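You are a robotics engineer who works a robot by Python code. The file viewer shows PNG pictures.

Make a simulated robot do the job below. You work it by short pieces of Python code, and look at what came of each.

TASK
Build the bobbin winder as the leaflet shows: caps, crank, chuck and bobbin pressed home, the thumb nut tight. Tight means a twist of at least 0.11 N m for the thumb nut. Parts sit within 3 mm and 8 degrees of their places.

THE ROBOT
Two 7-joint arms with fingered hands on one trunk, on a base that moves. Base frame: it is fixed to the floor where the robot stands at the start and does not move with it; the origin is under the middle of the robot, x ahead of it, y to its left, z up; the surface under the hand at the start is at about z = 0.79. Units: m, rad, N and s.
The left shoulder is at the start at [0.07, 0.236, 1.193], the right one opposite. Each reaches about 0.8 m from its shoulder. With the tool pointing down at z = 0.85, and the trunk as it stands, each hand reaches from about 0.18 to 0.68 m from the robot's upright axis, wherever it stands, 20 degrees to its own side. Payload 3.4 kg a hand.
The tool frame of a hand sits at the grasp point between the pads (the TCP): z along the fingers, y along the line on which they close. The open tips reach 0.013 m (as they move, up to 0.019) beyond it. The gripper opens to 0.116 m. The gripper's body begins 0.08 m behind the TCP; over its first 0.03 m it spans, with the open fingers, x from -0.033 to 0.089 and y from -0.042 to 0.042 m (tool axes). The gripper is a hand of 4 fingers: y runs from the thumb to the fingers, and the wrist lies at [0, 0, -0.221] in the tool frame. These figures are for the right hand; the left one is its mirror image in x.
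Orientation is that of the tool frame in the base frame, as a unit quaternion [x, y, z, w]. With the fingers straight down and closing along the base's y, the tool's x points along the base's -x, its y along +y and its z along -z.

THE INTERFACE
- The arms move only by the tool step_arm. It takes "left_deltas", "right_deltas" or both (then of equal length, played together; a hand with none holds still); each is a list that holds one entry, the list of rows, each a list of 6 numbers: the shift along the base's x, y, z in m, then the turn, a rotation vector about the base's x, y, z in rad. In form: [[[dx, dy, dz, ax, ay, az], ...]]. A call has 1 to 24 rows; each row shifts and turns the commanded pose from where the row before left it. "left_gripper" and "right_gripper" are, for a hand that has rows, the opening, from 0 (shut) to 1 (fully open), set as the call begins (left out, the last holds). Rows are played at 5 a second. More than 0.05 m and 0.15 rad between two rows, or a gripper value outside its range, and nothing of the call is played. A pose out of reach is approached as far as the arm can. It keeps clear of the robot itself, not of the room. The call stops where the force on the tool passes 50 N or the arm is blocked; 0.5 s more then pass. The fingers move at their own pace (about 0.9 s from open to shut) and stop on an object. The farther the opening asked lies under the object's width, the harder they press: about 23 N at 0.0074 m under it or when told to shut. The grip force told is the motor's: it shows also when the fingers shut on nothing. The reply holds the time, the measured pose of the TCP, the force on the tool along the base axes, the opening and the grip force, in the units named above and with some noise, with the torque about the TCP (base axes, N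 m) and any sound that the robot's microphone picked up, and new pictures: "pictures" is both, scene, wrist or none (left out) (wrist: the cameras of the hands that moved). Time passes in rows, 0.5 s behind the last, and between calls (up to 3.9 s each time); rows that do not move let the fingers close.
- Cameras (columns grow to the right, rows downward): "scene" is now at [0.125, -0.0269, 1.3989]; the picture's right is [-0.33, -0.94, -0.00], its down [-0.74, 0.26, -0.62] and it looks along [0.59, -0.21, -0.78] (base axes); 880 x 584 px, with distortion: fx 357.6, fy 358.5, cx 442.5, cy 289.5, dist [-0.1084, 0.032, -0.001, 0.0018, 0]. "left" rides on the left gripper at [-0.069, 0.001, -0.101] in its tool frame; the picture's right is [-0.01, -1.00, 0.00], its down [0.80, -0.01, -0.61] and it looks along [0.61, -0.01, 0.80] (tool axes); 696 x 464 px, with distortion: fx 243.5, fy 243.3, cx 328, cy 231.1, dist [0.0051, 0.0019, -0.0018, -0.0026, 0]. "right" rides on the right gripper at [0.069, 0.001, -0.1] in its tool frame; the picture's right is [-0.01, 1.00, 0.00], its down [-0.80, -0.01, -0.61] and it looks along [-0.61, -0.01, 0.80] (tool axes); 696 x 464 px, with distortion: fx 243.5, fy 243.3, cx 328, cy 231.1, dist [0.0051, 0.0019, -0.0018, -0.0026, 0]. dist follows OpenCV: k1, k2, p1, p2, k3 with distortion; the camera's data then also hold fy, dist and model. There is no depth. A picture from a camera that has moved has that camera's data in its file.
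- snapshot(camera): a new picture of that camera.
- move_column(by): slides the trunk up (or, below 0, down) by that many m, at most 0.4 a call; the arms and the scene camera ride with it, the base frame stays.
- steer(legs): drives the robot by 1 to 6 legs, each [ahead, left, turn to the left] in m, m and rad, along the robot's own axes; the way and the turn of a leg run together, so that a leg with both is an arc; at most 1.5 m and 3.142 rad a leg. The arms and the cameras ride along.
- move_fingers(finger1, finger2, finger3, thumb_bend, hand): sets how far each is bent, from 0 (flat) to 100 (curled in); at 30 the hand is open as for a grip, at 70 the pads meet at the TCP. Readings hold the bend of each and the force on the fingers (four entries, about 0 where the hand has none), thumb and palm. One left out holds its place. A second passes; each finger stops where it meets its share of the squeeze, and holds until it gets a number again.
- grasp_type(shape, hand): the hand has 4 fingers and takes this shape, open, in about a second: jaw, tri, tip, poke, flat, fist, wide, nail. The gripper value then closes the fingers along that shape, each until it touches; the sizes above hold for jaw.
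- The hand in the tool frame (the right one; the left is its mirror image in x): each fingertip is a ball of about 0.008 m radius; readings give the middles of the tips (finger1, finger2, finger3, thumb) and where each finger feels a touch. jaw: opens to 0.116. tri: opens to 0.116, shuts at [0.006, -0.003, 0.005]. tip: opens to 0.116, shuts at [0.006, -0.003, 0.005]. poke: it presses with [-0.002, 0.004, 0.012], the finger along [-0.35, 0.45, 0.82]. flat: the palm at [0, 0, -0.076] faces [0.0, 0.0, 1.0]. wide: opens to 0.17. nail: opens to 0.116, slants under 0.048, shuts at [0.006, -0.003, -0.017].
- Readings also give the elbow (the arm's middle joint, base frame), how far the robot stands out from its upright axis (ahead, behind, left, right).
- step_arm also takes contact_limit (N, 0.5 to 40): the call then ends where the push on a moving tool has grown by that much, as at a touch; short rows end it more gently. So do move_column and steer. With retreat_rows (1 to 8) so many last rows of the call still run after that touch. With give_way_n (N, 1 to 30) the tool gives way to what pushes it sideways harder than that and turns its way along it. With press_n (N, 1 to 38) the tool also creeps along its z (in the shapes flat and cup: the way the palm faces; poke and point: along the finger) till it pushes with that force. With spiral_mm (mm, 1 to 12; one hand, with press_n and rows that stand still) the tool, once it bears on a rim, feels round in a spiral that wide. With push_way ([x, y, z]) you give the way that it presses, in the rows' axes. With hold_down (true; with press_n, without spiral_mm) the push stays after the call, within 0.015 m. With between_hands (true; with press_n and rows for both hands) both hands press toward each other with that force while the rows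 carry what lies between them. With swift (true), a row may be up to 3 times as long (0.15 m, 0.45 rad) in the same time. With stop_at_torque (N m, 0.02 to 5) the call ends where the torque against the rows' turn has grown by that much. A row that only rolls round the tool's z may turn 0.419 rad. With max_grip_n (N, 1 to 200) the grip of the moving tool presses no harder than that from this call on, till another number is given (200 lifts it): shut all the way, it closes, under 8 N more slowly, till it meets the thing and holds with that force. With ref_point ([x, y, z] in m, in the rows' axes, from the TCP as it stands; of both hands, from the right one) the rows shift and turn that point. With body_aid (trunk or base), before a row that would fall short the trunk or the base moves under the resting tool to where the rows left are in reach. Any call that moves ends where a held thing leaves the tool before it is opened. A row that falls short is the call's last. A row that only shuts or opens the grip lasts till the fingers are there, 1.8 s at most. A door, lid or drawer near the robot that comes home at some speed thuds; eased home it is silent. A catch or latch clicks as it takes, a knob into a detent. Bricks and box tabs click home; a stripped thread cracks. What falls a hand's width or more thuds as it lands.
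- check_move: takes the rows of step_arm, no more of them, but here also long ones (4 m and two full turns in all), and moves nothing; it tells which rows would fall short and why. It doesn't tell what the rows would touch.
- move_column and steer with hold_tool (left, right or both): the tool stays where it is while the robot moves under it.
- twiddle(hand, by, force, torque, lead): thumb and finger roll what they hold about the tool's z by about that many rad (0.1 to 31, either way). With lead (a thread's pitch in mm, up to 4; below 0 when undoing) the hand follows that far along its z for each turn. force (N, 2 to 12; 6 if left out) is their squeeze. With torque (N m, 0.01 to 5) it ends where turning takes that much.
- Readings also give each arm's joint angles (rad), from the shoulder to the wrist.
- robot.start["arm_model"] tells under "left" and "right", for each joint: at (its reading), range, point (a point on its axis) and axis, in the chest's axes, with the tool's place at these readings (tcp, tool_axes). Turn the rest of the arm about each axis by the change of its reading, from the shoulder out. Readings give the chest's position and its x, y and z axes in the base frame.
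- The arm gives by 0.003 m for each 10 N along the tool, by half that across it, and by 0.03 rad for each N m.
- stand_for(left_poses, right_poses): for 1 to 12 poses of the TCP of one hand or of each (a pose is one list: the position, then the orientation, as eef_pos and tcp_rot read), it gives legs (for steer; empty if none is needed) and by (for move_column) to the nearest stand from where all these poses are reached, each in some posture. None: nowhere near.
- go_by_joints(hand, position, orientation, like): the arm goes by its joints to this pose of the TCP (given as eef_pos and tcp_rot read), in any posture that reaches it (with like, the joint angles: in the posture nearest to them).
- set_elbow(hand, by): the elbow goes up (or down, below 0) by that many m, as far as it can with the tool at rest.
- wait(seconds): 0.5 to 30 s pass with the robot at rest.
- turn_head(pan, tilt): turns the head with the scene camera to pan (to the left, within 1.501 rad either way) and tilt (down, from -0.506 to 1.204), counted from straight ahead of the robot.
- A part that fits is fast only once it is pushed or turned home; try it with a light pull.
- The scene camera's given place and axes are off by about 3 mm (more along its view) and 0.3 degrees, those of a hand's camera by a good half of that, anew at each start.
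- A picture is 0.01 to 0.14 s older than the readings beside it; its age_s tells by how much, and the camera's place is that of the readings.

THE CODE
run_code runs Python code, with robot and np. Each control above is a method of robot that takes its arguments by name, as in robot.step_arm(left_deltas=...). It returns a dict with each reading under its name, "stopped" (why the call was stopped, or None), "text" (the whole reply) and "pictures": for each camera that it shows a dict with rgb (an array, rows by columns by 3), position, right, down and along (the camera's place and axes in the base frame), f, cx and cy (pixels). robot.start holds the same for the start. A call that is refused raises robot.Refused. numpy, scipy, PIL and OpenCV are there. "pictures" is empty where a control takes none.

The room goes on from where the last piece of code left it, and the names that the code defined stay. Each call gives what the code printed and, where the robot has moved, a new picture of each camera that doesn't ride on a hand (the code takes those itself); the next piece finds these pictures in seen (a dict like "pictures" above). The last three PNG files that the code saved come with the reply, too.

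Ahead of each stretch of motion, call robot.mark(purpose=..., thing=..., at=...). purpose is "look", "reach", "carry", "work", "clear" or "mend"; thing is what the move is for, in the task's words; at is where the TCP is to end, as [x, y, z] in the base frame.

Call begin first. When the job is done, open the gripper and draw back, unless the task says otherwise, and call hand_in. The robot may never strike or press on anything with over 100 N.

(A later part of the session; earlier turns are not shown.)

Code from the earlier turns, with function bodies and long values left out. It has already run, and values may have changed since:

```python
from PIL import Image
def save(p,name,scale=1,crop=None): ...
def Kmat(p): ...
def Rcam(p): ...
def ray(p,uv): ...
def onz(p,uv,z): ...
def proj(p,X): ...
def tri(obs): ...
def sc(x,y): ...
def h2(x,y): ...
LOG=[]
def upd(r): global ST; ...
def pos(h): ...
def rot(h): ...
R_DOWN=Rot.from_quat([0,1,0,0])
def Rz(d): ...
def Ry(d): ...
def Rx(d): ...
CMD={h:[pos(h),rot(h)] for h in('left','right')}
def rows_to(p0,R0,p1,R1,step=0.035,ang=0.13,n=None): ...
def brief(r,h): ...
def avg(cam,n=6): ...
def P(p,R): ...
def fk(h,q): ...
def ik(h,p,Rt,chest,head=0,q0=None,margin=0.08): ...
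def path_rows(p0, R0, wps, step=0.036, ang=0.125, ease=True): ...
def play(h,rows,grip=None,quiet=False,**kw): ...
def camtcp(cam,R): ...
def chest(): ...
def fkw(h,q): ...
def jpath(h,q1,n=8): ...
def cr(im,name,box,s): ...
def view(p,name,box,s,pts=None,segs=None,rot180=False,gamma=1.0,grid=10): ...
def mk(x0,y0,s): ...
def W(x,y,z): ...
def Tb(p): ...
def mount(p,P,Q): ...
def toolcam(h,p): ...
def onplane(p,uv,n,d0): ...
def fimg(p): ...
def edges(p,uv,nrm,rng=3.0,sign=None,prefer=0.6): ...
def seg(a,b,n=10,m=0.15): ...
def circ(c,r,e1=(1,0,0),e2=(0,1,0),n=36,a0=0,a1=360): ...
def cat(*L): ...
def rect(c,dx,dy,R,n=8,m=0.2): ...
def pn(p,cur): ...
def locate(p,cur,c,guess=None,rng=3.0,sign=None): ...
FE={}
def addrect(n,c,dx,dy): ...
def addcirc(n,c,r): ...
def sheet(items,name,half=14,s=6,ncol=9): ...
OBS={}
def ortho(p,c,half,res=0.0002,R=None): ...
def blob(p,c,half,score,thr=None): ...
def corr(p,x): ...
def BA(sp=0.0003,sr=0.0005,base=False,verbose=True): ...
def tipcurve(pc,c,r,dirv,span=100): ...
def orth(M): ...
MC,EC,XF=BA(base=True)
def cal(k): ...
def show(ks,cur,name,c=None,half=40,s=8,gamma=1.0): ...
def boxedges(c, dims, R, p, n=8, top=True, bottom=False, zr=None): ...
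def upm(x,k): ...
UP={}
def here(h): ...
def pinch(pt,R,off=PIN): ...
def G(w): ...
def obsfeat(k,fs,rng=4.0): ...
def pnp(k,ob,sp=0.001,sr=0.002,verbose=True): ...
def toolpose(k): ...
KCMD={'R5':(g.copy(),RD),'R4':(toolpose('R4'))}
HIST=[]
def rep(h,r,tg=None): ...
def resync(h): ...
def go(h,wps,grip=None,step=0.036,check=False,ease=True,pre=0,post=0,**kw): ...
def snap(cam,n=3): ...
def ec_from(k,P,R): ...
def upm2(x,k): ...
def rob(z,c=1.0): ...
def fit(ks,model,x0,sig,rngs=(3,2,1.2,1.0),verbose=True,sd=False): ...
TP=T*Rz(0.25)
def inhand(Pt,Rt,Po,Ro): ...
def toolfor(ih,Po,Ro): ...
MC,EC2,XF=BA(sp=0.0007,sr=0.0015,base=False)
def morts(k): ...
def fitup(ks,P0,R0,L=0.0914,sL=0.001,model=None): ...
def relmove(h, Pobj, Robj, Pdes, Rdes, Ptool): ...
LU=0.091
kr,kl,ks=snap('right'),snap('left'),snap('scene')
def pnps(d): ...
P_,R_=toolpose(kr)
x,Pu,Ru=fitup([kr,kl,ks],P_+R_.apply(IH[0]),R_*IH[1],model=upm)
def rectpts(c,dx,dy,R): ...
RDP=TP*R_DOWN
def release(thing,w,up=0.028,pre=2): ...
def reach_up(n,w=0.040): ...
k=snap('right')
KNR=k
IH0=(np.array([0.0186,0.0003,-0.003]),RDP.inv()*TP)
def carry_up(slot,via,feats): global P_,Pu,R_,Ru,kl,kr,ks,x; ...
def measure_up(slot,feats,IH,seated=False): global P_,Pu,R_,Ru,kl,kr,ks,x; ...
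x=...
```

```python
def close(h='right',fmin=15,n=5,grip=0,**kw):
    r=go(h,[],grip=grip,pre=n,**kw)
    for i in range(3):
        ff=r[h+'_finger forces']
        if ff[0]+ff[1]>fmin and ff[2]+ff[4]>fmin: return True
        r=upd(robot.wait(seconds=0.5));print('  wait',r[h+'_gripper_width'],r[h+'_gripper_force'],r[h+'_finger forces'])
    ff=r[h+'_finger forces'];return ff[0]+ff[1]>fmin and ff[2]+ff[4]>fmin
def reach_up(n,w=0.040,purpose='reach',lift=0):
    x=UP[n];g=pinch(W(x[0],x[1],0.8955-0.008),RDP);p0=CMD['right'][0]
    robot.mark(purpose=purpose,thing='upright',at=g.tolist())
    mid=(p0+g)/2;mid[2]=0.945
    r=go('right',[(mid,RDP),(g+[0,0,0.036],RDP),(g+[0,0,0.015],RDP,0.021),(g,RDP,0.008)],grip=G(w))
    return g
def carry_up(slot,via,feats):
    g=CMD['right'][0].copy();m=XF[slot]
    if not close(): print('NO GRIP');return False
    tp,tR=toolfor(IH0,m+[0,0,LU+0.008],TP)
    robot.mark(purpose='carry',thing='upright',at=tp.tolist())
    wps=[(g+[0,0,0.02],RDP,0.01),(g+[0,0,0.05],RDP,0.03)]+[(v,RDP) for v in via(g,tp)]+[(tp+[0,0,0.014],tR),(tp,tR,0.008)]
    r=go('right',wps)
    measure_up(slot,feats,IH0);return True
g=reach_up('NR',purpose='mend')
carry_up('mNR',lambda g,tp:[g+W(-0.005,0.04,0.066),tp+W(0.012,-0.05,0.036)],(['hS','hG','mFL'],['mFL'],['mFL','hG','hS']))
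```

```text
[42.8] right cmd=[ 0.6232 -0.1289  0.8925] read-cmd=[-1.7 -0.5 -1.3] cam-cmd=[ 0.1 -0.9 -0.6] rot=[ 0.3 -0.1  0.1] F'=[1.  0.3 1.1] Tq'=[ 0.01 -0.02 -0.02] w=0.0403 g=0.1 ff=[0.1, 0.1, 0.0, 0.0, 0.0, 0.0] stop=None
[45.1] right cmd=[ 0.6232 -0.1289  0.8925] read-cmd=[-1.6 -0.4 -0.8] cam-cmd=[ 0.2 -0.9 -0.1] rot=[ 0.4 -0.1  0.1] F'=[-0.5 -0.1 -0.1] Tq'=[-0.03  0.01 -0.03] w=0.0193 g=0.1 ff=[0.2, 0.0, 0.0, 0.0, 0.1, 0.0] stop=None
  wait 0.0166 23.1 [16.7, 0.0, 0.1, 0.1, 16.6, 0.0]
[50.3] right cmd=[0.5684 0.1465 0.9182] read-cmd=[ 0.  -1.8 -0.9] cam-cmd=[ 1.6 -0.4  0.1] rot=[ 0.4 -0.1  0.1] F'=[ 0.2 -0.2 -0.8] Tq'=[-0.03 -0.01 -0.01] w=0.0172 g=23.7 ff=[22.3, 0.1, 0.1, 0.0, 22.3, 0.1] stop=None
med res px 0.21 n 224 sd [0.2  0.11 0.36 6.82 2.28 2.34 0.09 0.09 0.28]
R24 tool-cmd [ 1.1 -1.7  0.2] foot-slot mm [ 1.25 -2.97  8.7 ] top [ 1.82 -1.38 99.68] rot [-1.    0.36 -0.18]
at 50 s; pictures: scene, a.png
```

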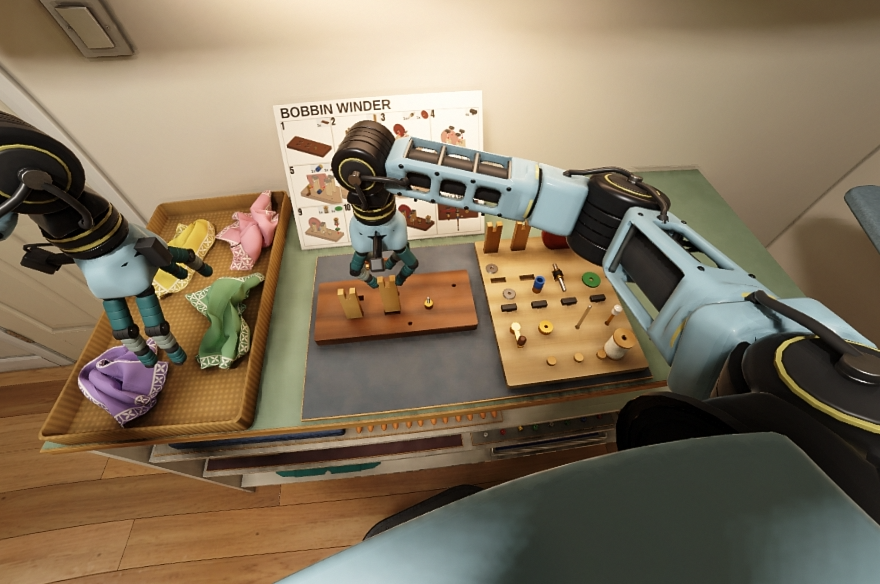

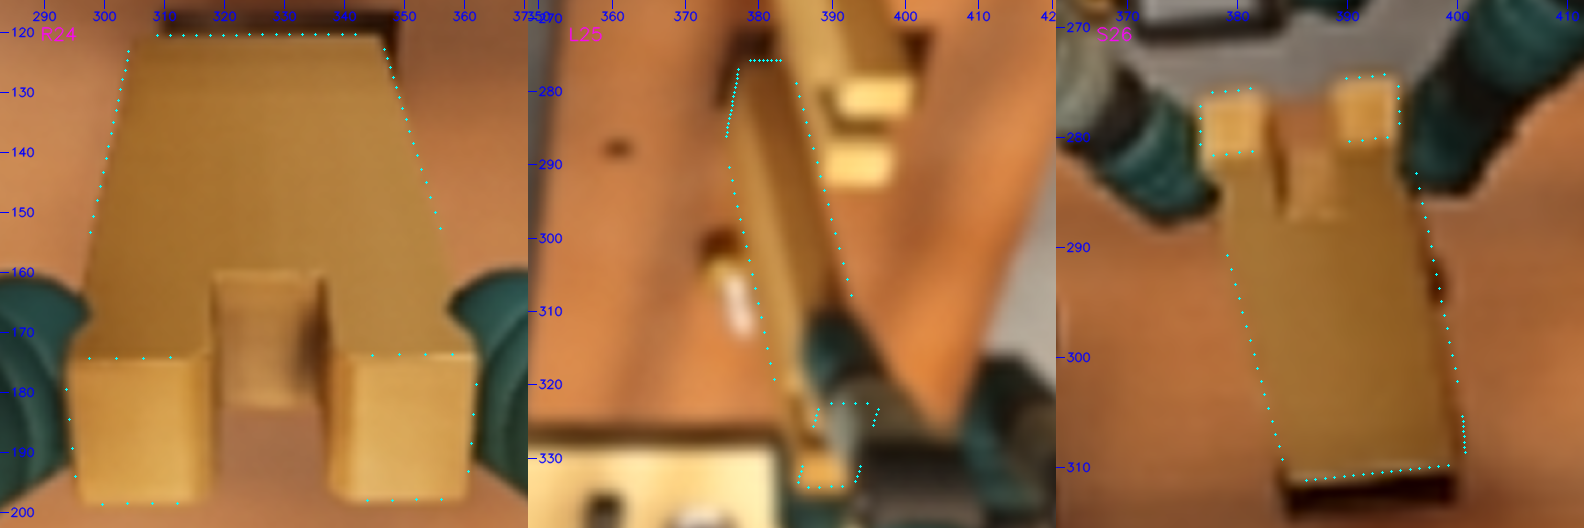

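```python
def insert_up(slot,feats):
    m=XF[slot];IH=inhand(P_,R_,Pu,Ru);tp,tR=relmove('right',Pu,Ru,m+[0,0,LU+0.005],TP,P_)
    robot.mark(purpose='carry',thing='upright',at=(tp-[0,0,0.018]).tolist())
    r=go('right',[(tp,tR,0.003),(tp-[0,0,0.024],tR,0.003)],ease=False,contact_limit=6)
    measure_up(slot,feats,IH,seated=True);return (Pu-m)[2]
h_=insert_up('mNR',(['hS','hG','mFL'],['mFL'],['mFL','hG','hS']))
```

```text
[53.2] right cmd=[0.5666 0.148  0.8906] read-cmd=[-1.3 -0.6  4.2] cam-cmd=[ 0.1 -1.5  5.9] rot=[-0.  -0.2 -0.1] F'=[0.1 0.2 2.6] Tq'=[-0.01  0.02  0.  ] w=0.0175 g=22.7 ff=[23.4, 0.0, 0.1, 0.0, 23.3, 0.0] stop=stopped in row 11 (right hand): the force on the tool changed by as much as was asked; the commanded pose now lies on the row's line, as far along as the tool got stopped in row 11 (right hand): the force on the tool changed by as much as was asked; the commanded pose now lies on the row's line, as far along as the tool got
med res px 0.2 n 149 sd [0.23 0.11 0.42 7.82 6.51 3.39 0.09 0.09 0.3 ]
R27 tool-cmd [ 0.7 -0.6  0.6] foot-slot mm [  0.09  -0.54 -13.61] top [-0.88 -0.19 77.38] rot [-0.22 -0.61 -0.35]
at 53 s; pictures: scene, a.png
```

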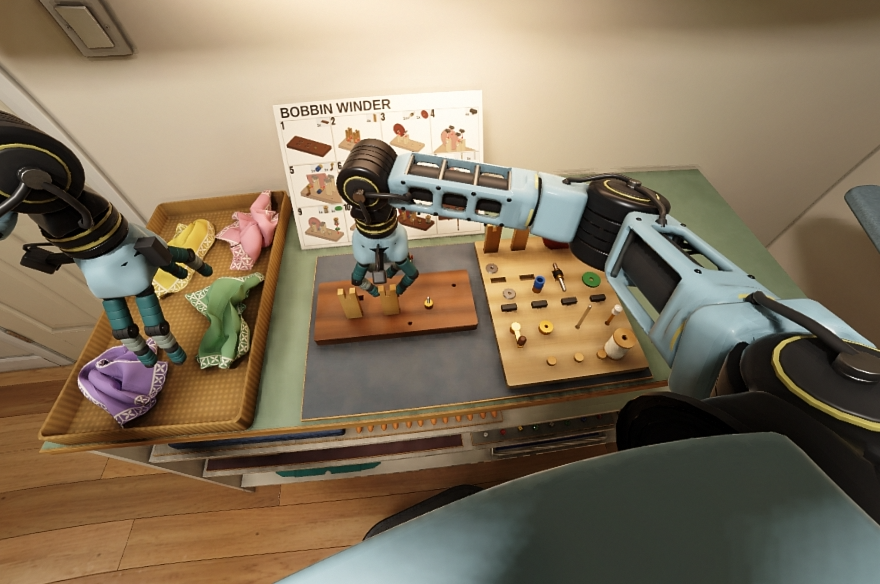

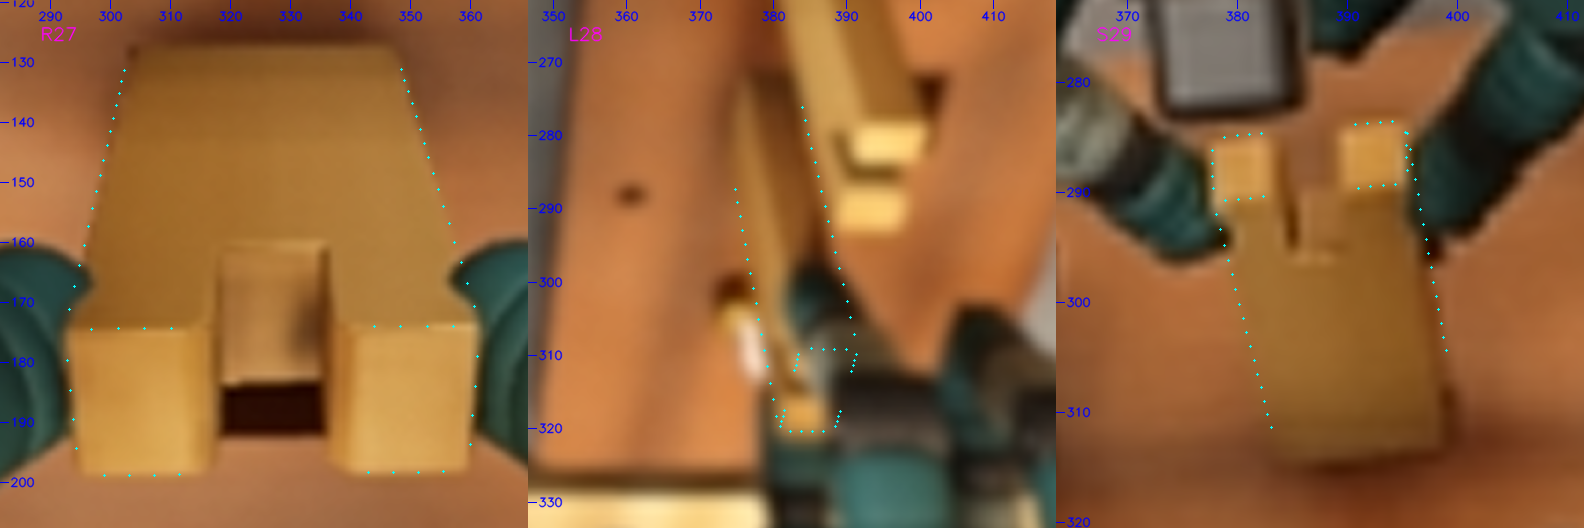

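```python
class Short(Exception): pass
def go(h,wps,grip=None,step=0.036,check=False,ease=True,pre=0,post=0,force=False,**kw):
    rows=[[0.]*6]*pre+path_rows(*CMD[h],wps,step,ease=ease)+[[0.]*6]*post
    if wps:
        cr_=rows if len(rows)<=24 else path_rows(*CMD[h],[w[:2] for w in wps],0.05,ease=False)[:24]
        t=robot.check_move(**{h+'_deltas':[cr_]})['text'].split('\n')[0]
        if check: print(len(rows),t);return
        if not t.startswith('every row') and not force: raise Short(t)
    r=play(h,rows,grip,quiet=True,**kw)
    if wps: CMD[h]=[np.array(wps[-1][0],float),wps[-1][1]]
    rep(h,r)
    if r['stopped'] or 'press_n' in kw or 'give_way_n' in kw: resync(h)
    return r
def rep(h,r,tg=None):
    p,R=here(h);c,Rc=CMD[h];HIST.append((h,c.copy(),Rc,pos(h),rot(h),p,R))
    st=r['stopped'][:70] if r['stopped'] else None
    s=f"[{r['clock']}] {h[0]} cmd={Tb(c)} read-cmd={(Tb(pos(h)-c)*1000).round(1)} cam-cmd={(Tb(p-c)*1000).round(1)} rot={np.degrees(Tb((R*Rc.inv()).as_rotvec())).round(1)} F'={Tb(r[h+'_ft_force']).round(1)} Tq'={Tb(r[h+'_torque']).round(2)} w={r[h+'_gripper_width']} ff={r[h+'_finger forces']} stop={st}"
    extra=[l for l in r['text'].split('\n') if not l.startswith(('left','right','clock','trunk','robot x','stands','chest','head')) and l!=r['stopped']]
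    print(s,*extra)
release('upright',0.040,up=0.03)
g=reach_up('FL',w=0.036)
k=snap('right');KFL=k;view(cal(k),'b.png',(0,0,696,300),2.2,pts=list(XF.values()),grid=50)
x=fit([k],upm,UP['FL'],[.003,.003,.0005,.01,.005,.005,.0002,.0002],rngs=(5,3,1.5,1));P_,R_=toolpose(k);ih=R_.inv().apply(W(*x[:3])-P_);print('top in tool',ih)
if abs(ih[0]-0.019)<0.003 and abs(ih[1])<0.0025:
    carry_up('mFL',lambda g,tp:[g+W(-0.015,0.04,0.06),tp+W(0.03,-0.09,0.03),tp+W(0.008,-0.025,0.022)],(['hS','hG','mFR'],['hG'],['hG','hS']))
```

```text
[55.5] r cmd=[0.566  0.147  0.9257] read-cmd=[-1.5 -1.5 -2.2] cam-cmd=[ 0.5 -0.8 -1.7] rot=[ 0.1 -0.1 -0. ] F'=[-0.3  1.   0.5] Tq'=[-0.    0.03 -0.01] w=0.0397 ff=[0.0, 0.0, 0.0, 0.0, 0.0, 0.0] stop=None
[59.2] r cmd=[ 0.7034 -0.0688  0.8925] read-cmd=[ 0.2 -1.7 -1.1] cam-cmd=[-0.6 -0.8 -0. ] rot=[ 0.1 -0.2  0.3] F'=[ 1. -0.  0.] Tq'=[ 0.03  0.   -0.01] w=0.036 ff=[0.0, 0.0, 0.0, 0.1, 0.0, 0.1] stop=None
med res px 0.1 n 56 sd 
top in tool [ 0.0177  0.0015 -0.0026]
[61.2] r cmd=[ 0.7034 -0.0688  0.8925] read-cmd=[ 0.1 -1.5 -1.2] cam-cmd=[-0.6 -0.6 -0.2] rot=[ 0.2 -0.2  0.3] F'=[ 0.4 -0.4  0. ] Tq'=[-0.    0.01  0.01] w=0.0171 ff=[19.5, 0.1, 0.0, 0.1, 19.3, 0.1] stop=None
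[65.8] r cmd=[0.6062 0.2158 0.9182] read-cmd=[-1.8  0.7 -0.1] cam-cmd=[-0.3 -0.3 -0.4] rot=[ 0.2 -0.3  0.2] F'=[ 0.8 -0.3 -0.2] Tq'=[-0.01 -0.   -0.03] w=0.0177 ff=[21.5, 0.0, 0.0, 0.0, 21.4, 0.1] stop=None
med res px 0.23 n 216 sd [0.18 0.12 0.32 7.06 2.56 2.63 0.09 0.08 0.28]
R31 tool-cmd [-1.5 -0.1  1. ] foot-slot mm [-0.58 -0.7   9.13] top [ -0.15   1.25 100.11] rot [-1.23  0.27  0.27]
at 66 s; pictures: scene, b.png, a.png
```

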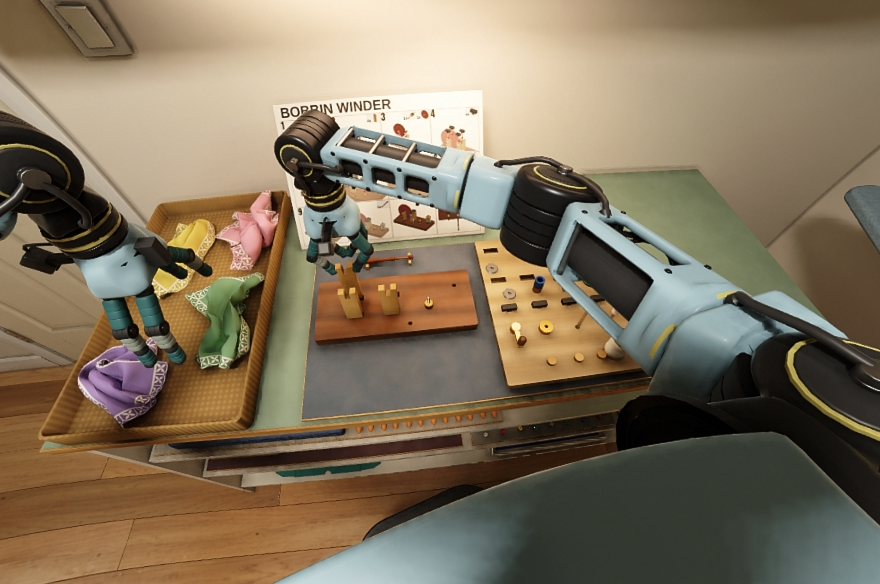

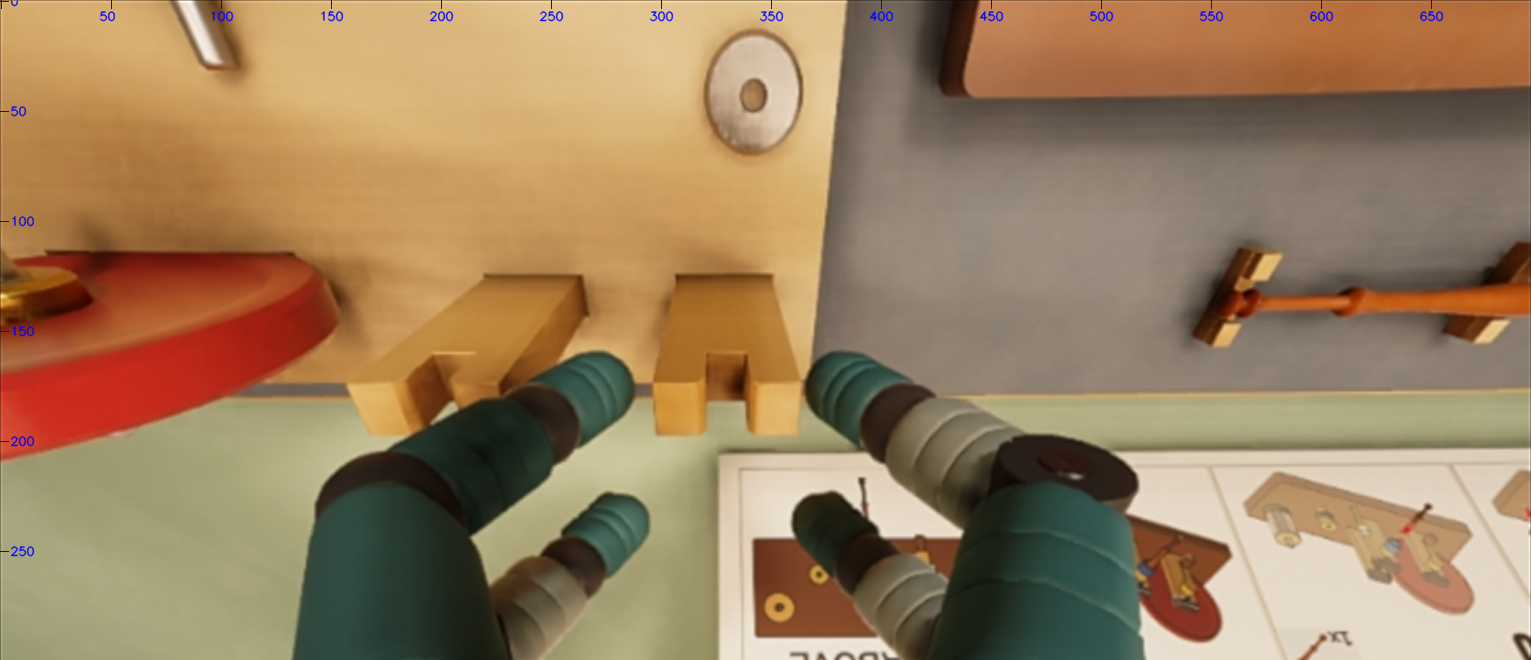

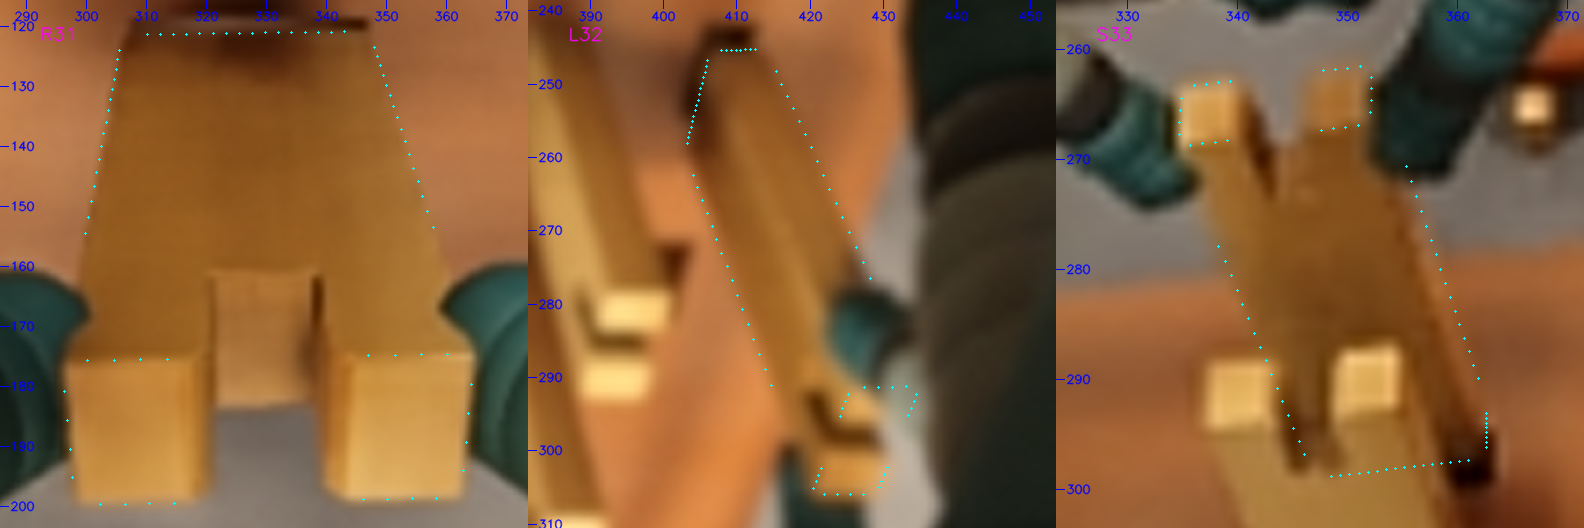

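```python
h_=insert_up('mFL',(['hS','hG','mFR'],['hG'],['hG','hS']))
if abs(h_-0.078)<0.0016:
    release('upright',0.040,up=0.03)
    g=reach_up('FR',w=0.038)
    k=snap('right');KFR=k;view(cal(k),'b.png',(0,0,696,300),2.2,pts=list(XF.values()),grid=50)
    x=fit([k],upm,UP['FR'],[.003,.003,.0005,.01,.005,.005,.0002,.0002],rngs=(5,3,1.5,1));P_,R_=toolpose(k);ih=R_.inv().apply(W(*x[:3])-P_);print('top in tool',ih)
    if abs(ih[0]-0.019)<0.003 and abs(ih[1])<0.0025:
        IH0=(np.array([0.018,0.0008,-0.003]),RDP.inv()*TP*Rx(-0.8))
        carry_up('mFR',lambda g,tp:[g+W(-0.015,0.04,0.06),tp+W(0.025,-0.07,0.03),tp+W(0.008,-0.025,0.022)],(['hS','washer'],['hG'],['hG','hS']))
```

```text
[68.6] r cmd=[0.6064 0.2145 0.8901] read-cmd=[-0.4  0.2  5.1] cam-cmd=[ 1.2 -0.7  4.9] rot=[ 0.1 -0.  -0.1] F'=[ 0.1 -0.9  1.1] Tq'=[ 0.02  0.02 -0.03] w=0.0172 ff=[22.9, 0.0, 0.0, 0.0, 22.8, 0.0] stop=stopped in row 11 (right hand): the force on the tool changed by as mu
med res px 0.22 n 152 sd [0.22 0.11 0.39 7.63 6.05 3.68 0.09 0.09 0.3 ]
R34 tool-cmd [-0.3 -0.4  1.1] foot-slot mm [  0.91  -0.7  -13.63] top [ 1.78 -0.32 77.37] rot [-0.24  0.55 -0.5 ]
[70.9] r cmd=[0.6068 0.2143 0.9251] read-cmd=[-0.9  0.3 -0.7] cam-cmd=[ 0.1  0.1 -0.3] rot=[ 0.  -0.2 -0. ] F'=[-0.2 -0.7  0. ] Tq'=[-0.03 -0.    0.  ] w=0.04 ff=[0.0, 0.0, 0.0, 0.1, 0.0, 0.1] stop=None
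[74.4] r cmd=[ 0.7035 -0.1287  0.8925] read-cmd=[-0.4 -2.   1. ] cam-cmd=[-0.8 -0.3  1.3] rot=[ 0.2 -0.1  0.2] F'=[ 0.3 -1.1  0.2] Tq'=[ 0.   -0.01 -0.01] w=0.0362 ff=[0.0, 0.0, 0.1, 0.0, 0.0, 0.0] stop=None
med res px 0.14 n 56 sd 
top in tool [ 0.0179  0.0021 -0.0009]
[77.1] r cmd=[ 0.7035 -0.1287  0.8925] read-cmd=[-1.2  0.1  1.3] cam-cmd=[-0.3  0.1  1.7] rot=[ 0.2 -0.2  0.1] F'=[-0.6  0.1 -0.4] Tq'=[-0.02 -0.01  0.01] w=0.0176 ff=[22.1, 0.0, 0.0, 0.0, 22.1, 0.0] stop=None
[80.9] r cmd=[0.6058 0.1462 0.9182] read-cmd=[-1.9 -0.7  0. ] cam-cmd=[-0.2  0.5 -0.7] rot=[-0.2 -0.3  0.1] F'=[-0.   0.1 -0.5] Tq'=[ 0.01 -0.01  0.  ] w=0.0176 ff=[22.0, 0.0, 0.1, 0.0, 22.0, 0.0] stop=None
med res px 0.31 n 198 sd [0.22 0.14 0.38 7.69 2.55 3.16 0.09 0.09 0.29]
R38 tool-cmd [ 0.8 -0.4 -1.2] foot-slot mm [-0.63 -1.13  6.99] top [-0.22  0.02 97.98] rot [-0.73  0.26  0.18]
at 81 s; pictures: scene, b.png, a.png
```

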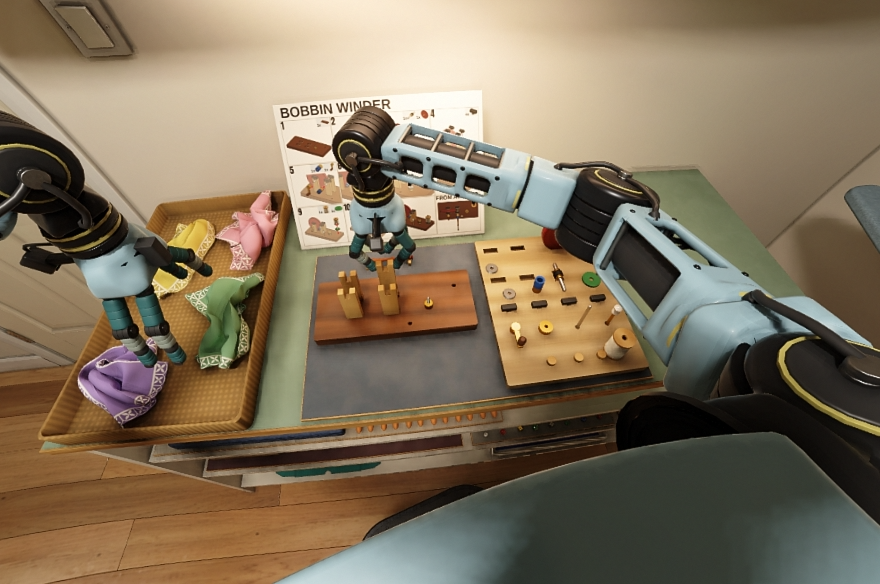

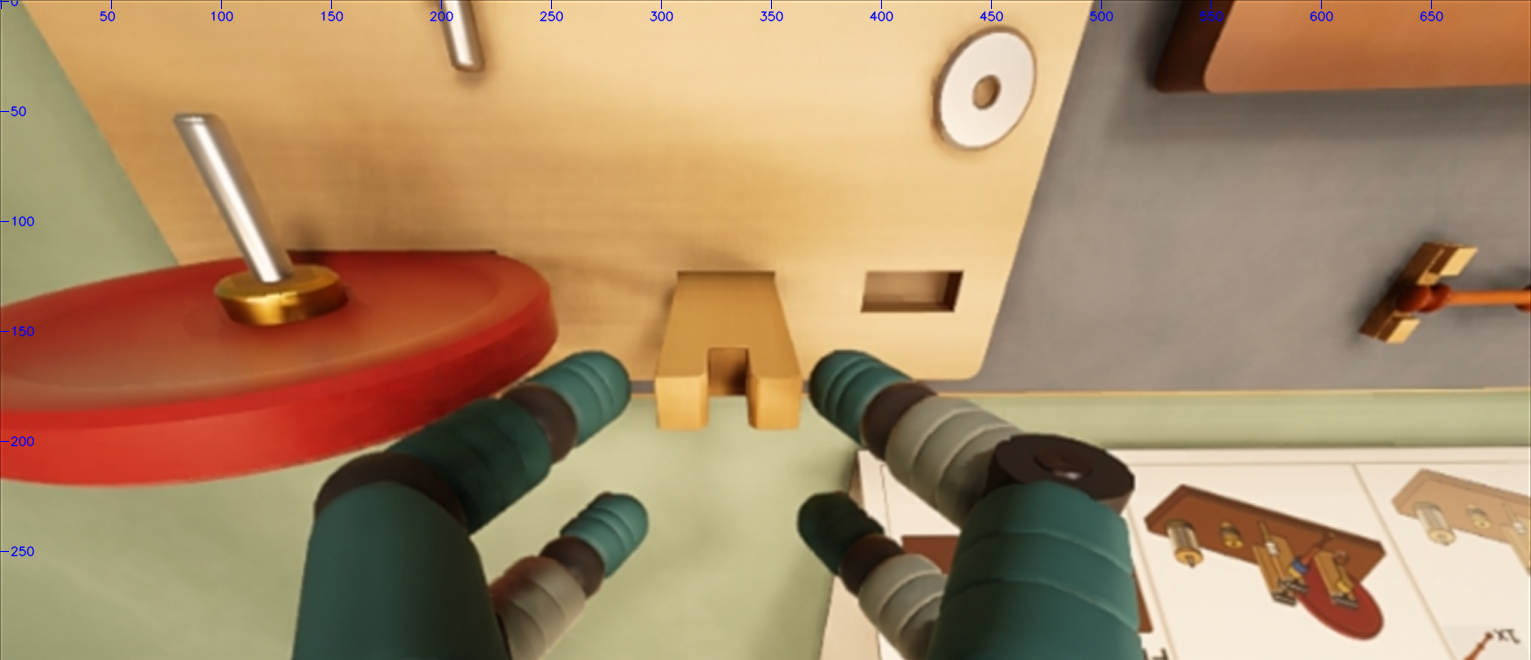

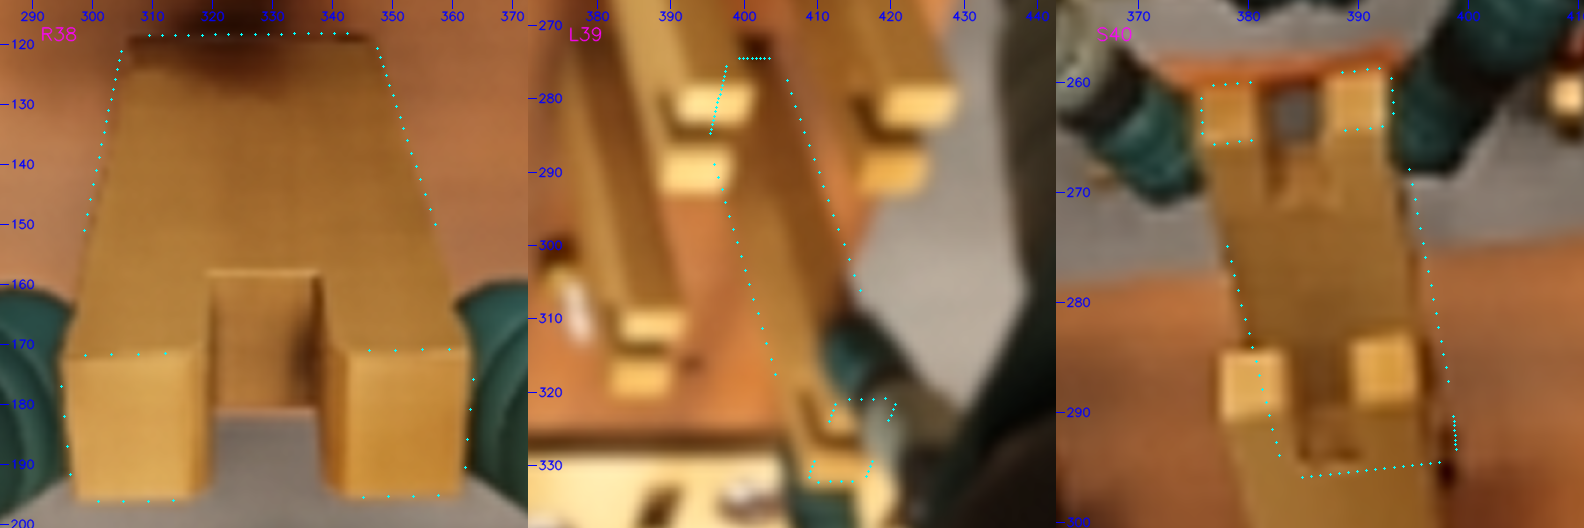

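```python
pts=np.vstack([rectpts(XF['mFR'],0.0125,0.0305,TP),rectpts(Pu+Ru.apply([0,0,-LU]),0.012,0.03,Ru)])
a=view(cal(kr),None,(295,105,360,140),20,pts=pts,gamma=0.6);Image.fromarray(a).save('a.png')
view(cal(kr),'b.png',(0,0,696,300),2.2,pts=list(XF.values()),grid=50)
```

```text
at 81 s; pictures: a.png, b.png
```

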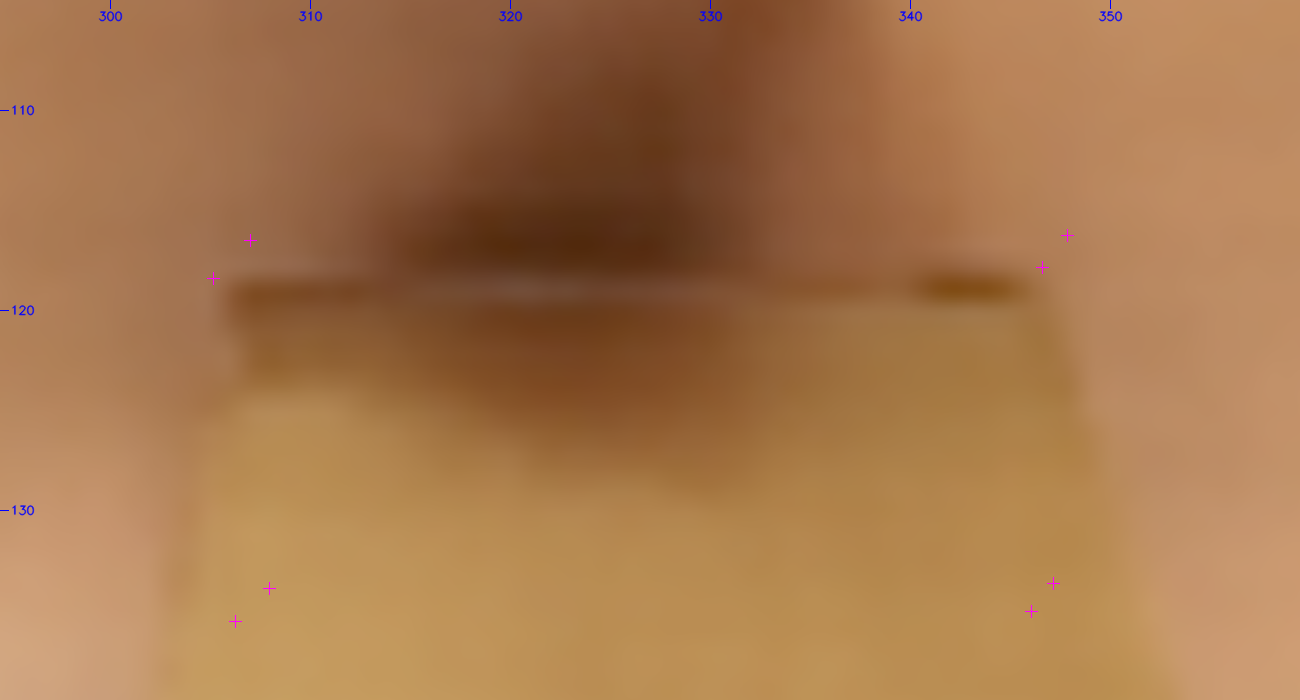

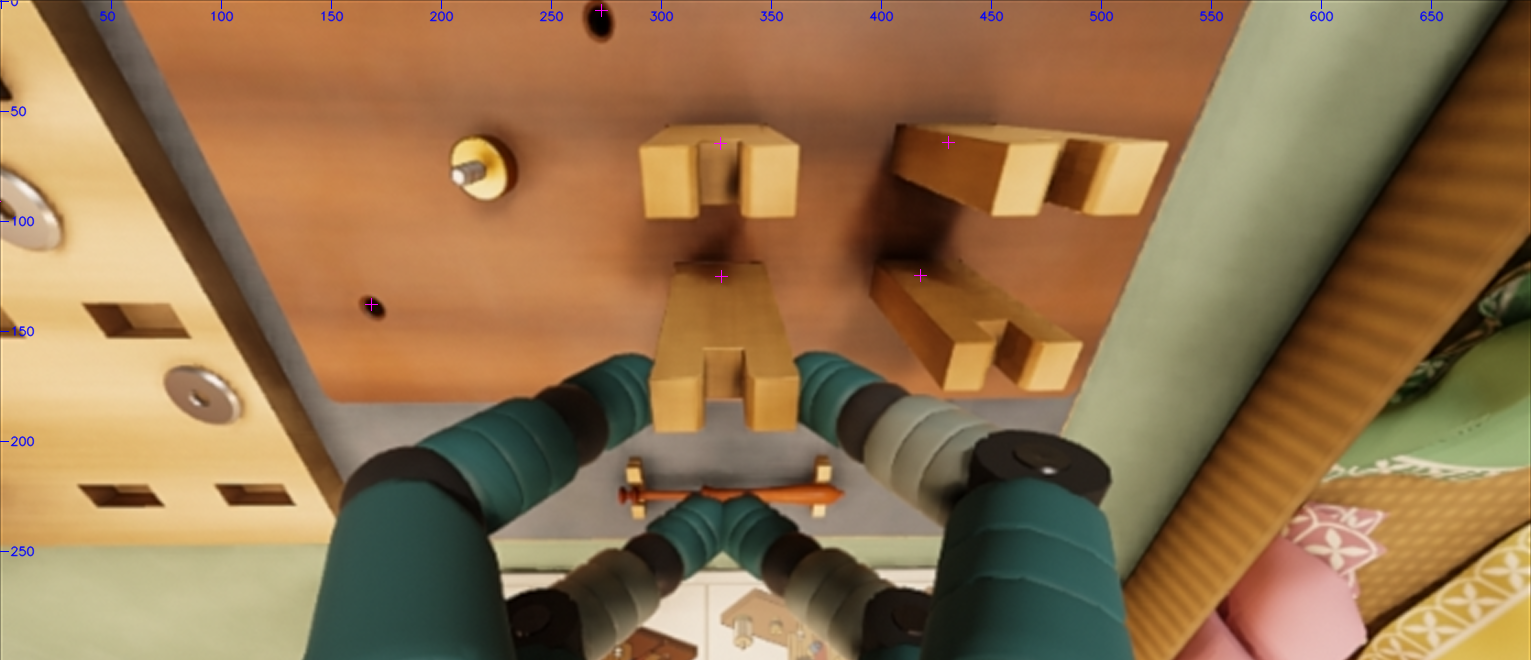

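```python
Pu=XF['mFR']+W(-0.0011,0.0002,0.0075)+Ru.apply([0,0,LU]);P_=Pu-R_.apply([0.018,0.0008,-0.002])
h_=insert_up('mFR',(['hS'],['hG'],['hG','hS']))
```

```text
[83.5] r cmd=[0.6065 0.1448 0.8918] read-cmd=[-0.6  1.2  4.5] cam-cmd=[-0.6  0.1  5.9] rot=[ 0.  -0.   0.2] F'=[-0.1 -0.   2.1] Tq'=[-0.01  0.06  0.  ] w=0.0178 ff=[22.7, 0.1, 0.0, 0.0, 22.6, 0.1] stop=stopped in row 10 (right hand): the force on the tool changed by as mu
med res px 0.25 n 149 sd [0.23 0.1  0.42 7.61 7.   3.65 0.09 0.09 0.3 ]
R41 tool-cmd [ 0.2 -0.4  0.6] foot-slot mm [  0.74  -0.11 -13.56] top [-0.03 -0.66 77.44] rot [ 0.34 -0.48  0.05]
at 84 s; pictures: scene, a.png
```

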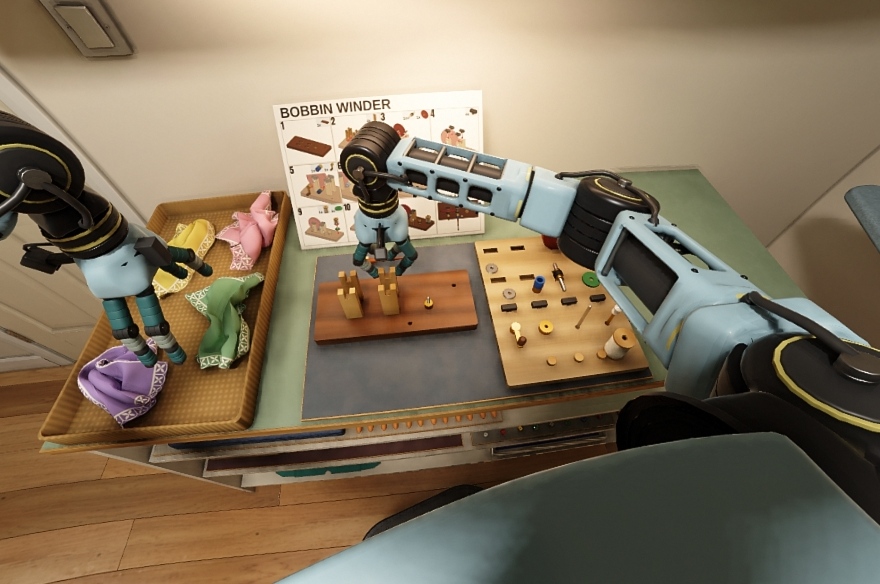

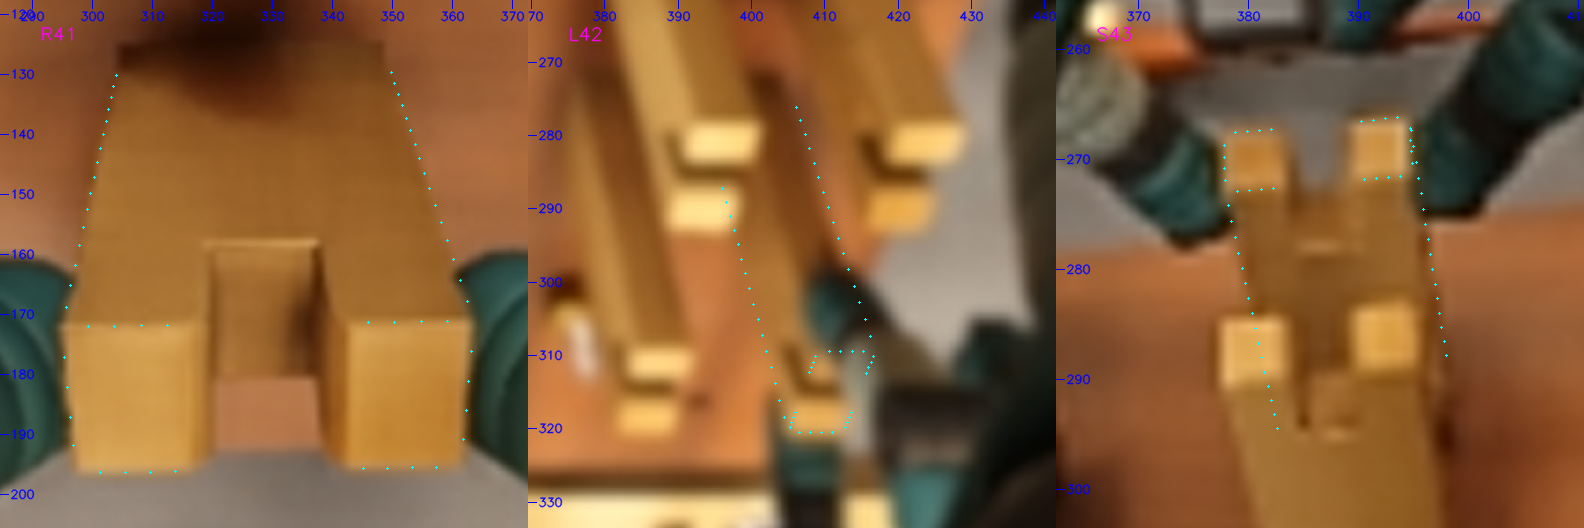

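```python
ZT=0.8145
for n,(a_,b_) in dict(tNL=(0.6042,-0.069),tNR=(0.6042,-0.129),tFL=(0.6843,-0.069),tFR=(0.6843,-0.1287)).items():
    addrect(n,W(a_,b_,ZT),0.013,0.031);XF[n]=FE[n]['c']
X2=onz(cal(KFL),(754/2.2,93/2.2),0.8185);print(Tb(X2));addcirc('washer2',X2,0.0125);XF['washer2']=X2
print(KNR,KFL,KFR,ks)
items=[]
new={KNR:['washer','tNL','hS'],KFL:['washer2'],KFR:['washer2','tFL'],'R5':['washer','hS'],'R21':['washer','washer2','tNL','hS','hG','mNR','mFL'],'R38':['washer2','tNL','tFL','tFR','hS'],'R41':['washer2','tFL','tFR','hS'],ks:['tNL','tNR','tFL','tFR','hS','hG','cap1','cap2','nut'],'S13':['tNL','hG','mNR','mFR','mFL','mNL','cap1','cap2','cap3','cap4','felt']}
for k,fs in new.items():
    if k in KCMD and k not in('R21',): EC[k]=ec_from(k,*KCMD[k])
    for n,uv in obsfeat(k,fs,rng=4 if k[0]=='R' else 2.5).items():
        OBS[k,n]=uv;p=cal(k);u2,nn=pn(p,FE[n]['f'](XF[n]));items.append((f'{k} {n}',p,uv,u2+uv-proj(p,XF[n])[0]))
sheet([i for i in items if i[0][0]=='R'],'a.png',half=32,s=3,ncol=8)
for k in(KFL,): OBS.pop((k,'washer2'))
MC,EC2,XF=BA(sp=0.0008,sr=0.0015,base=False);EC.update(EC2)
Image.fromarray(np.hstack([view(cal(KNR),None,(170,30,270,190),6),view(cal('R5'),None,(90,30,190,190),6)])).save('b.png')
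```

```text
[ 0.6341 -0.0605  0.8185]
R20 R30 R37 S43
cost 76.71982950822641 nres 262 base [ 0. -0. -0.]
S [1.21 0.5  3.3 ] [ 0.08  0.07 -0.23] sd [1.29 1.69 0.93 0.14 0.11 0.08]
L [-0.83 -1.16 -0.85] [-0.06 -0.05  0.07] sd [0.78 0.91 0.93 0.11 0.09 0.09]
R [ 0.57  2.   -1.43] [-0.   -0.1  -0.15] sd [0.26 0.32 0.47 0.1  0.07 0.07]
L0 rms 0.09 [-0.16 -0.52 -0.04  0.03 -0.01  0.02] | L1 rms 0.05 [ 0.16  0.26  0.03 -0.03  0.02  0.01] | L15 rms 0.07 [-0.19  0.   -0.08 -0.02 -0.01 -0.01] | R0 rms 0.07 [ 0.39  0.51  0.28 -0.05  0.01  0.03] | R12 rms 0.16 [ 0.32 -0.16  1.32 -0.03 -0.04 -0.08] | R14 rms 0.12 [-0.02 -0.39 -0.46  0.04  0.   -0.01] | R2 rms 0.09 [ 0.26 -0.39 -0.41  0.03  0.01  0.05] | R20 rms 0.28 [-1.15 -0.12 -1.56  0.02  0.01  0.01] | R21 rms 0.1 [ 0.86 -0.27 -0.38  0.04 -0.01  0.01] | R37 rms 0.08 [-0.15  0.02 -0.32  0.    0.   -0.01] | R38 rms 0.07 [-0.36  0.12 -0.34 -0.01 -0.02 -0.04] | R4 rms 0.08 [-0.03  0.95  1.24 -0.05 -0.   -0.03] | R41 rms 0.06 [ 0.35  0.18  0.61 -0.    0.03  0.01] | R5 rms 0.03 [-0.33 -0.52 -0.29  0.02 -0.02  0.  ] | S0 rms 0.07 [ 0.09  0.02 -0.2  -0.   -0.01  0.  ] | S1 rms 0.07 [ 0.   -0.03 -0.13 -0.01 -0.   -0.02] | S13 rms 0.08 [-0.04  0.05  0.11  0.    0.    0.01] | S16 rms 0.04 [ 0.04  0.02  0.04 -0.    0.01 -0.  ] | S2 rms 0.06 [ 0.04 -0.01  0.14  0.    0.   -0.01] | S4 rms 0.07 [-0.03  0.02  0.12  0.    0.01 -0.01] | S43 rms 0.06 [-0.02 -0.02  0.01  0.01 -0.    0.  ] | 
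cap1 [ 0.5347 -0.0743  0.8192] [0.45 0.41 0.72]
cap2 [ 0.5351 -0.1343  0.8196] [0.48 0.44 0.74]
cap3 [ 0.5353 -0.1942  0.8197] [0.51 0.5  0.76]
cap4 [ 0.5356 -0.2543  0.8196] [0.55 0.57 0.78]
felt [ 0.583  -0.2592  0.8177] [0.56 0.59 0.8 ]
hG [0.5211 0.1151 0.8215] [0.42 0.38 0.64]
hS [0.5975 0.0233 0.8217] [0.43 0.36 0.61]
mFL [0.5878 0.2162 0.822 ] [0.5  0.44 0.65]
mFR [0.588  0.147  0.8219] [0.46 0.4  0.64]
mNL [0.5498 0.2161 0.8219] [0.48 0.45 0.65]
mNR [0.5501 0.1468 0.8219] [0.44 0.39 0.63]
nut [ 0.4824 -0.1306  0.8274] [0.55 0.48 0.94]
tFL [ 0.6837 -0.0677  0.8167] [0.58 0.63 0.81]
tFR [ 0.6843 -0.1279  0.8165] [0.69 1.14 1.02]
tNL [ 0.6048 -0.0686  0.816 ] [0.48 0.43 0.68]
tNR [ 11.3948  -5.9307 -13.9905] [41.87 38.9  31.24]
washer [ 0.5681 -0.0828  0.8187] [0.45 0.4  0.69]
washer2 [ 0.6334 -0.0598  0.8195] [0.51 0.62 0.76]
at 84 s; pictures: a.png, b.png
```

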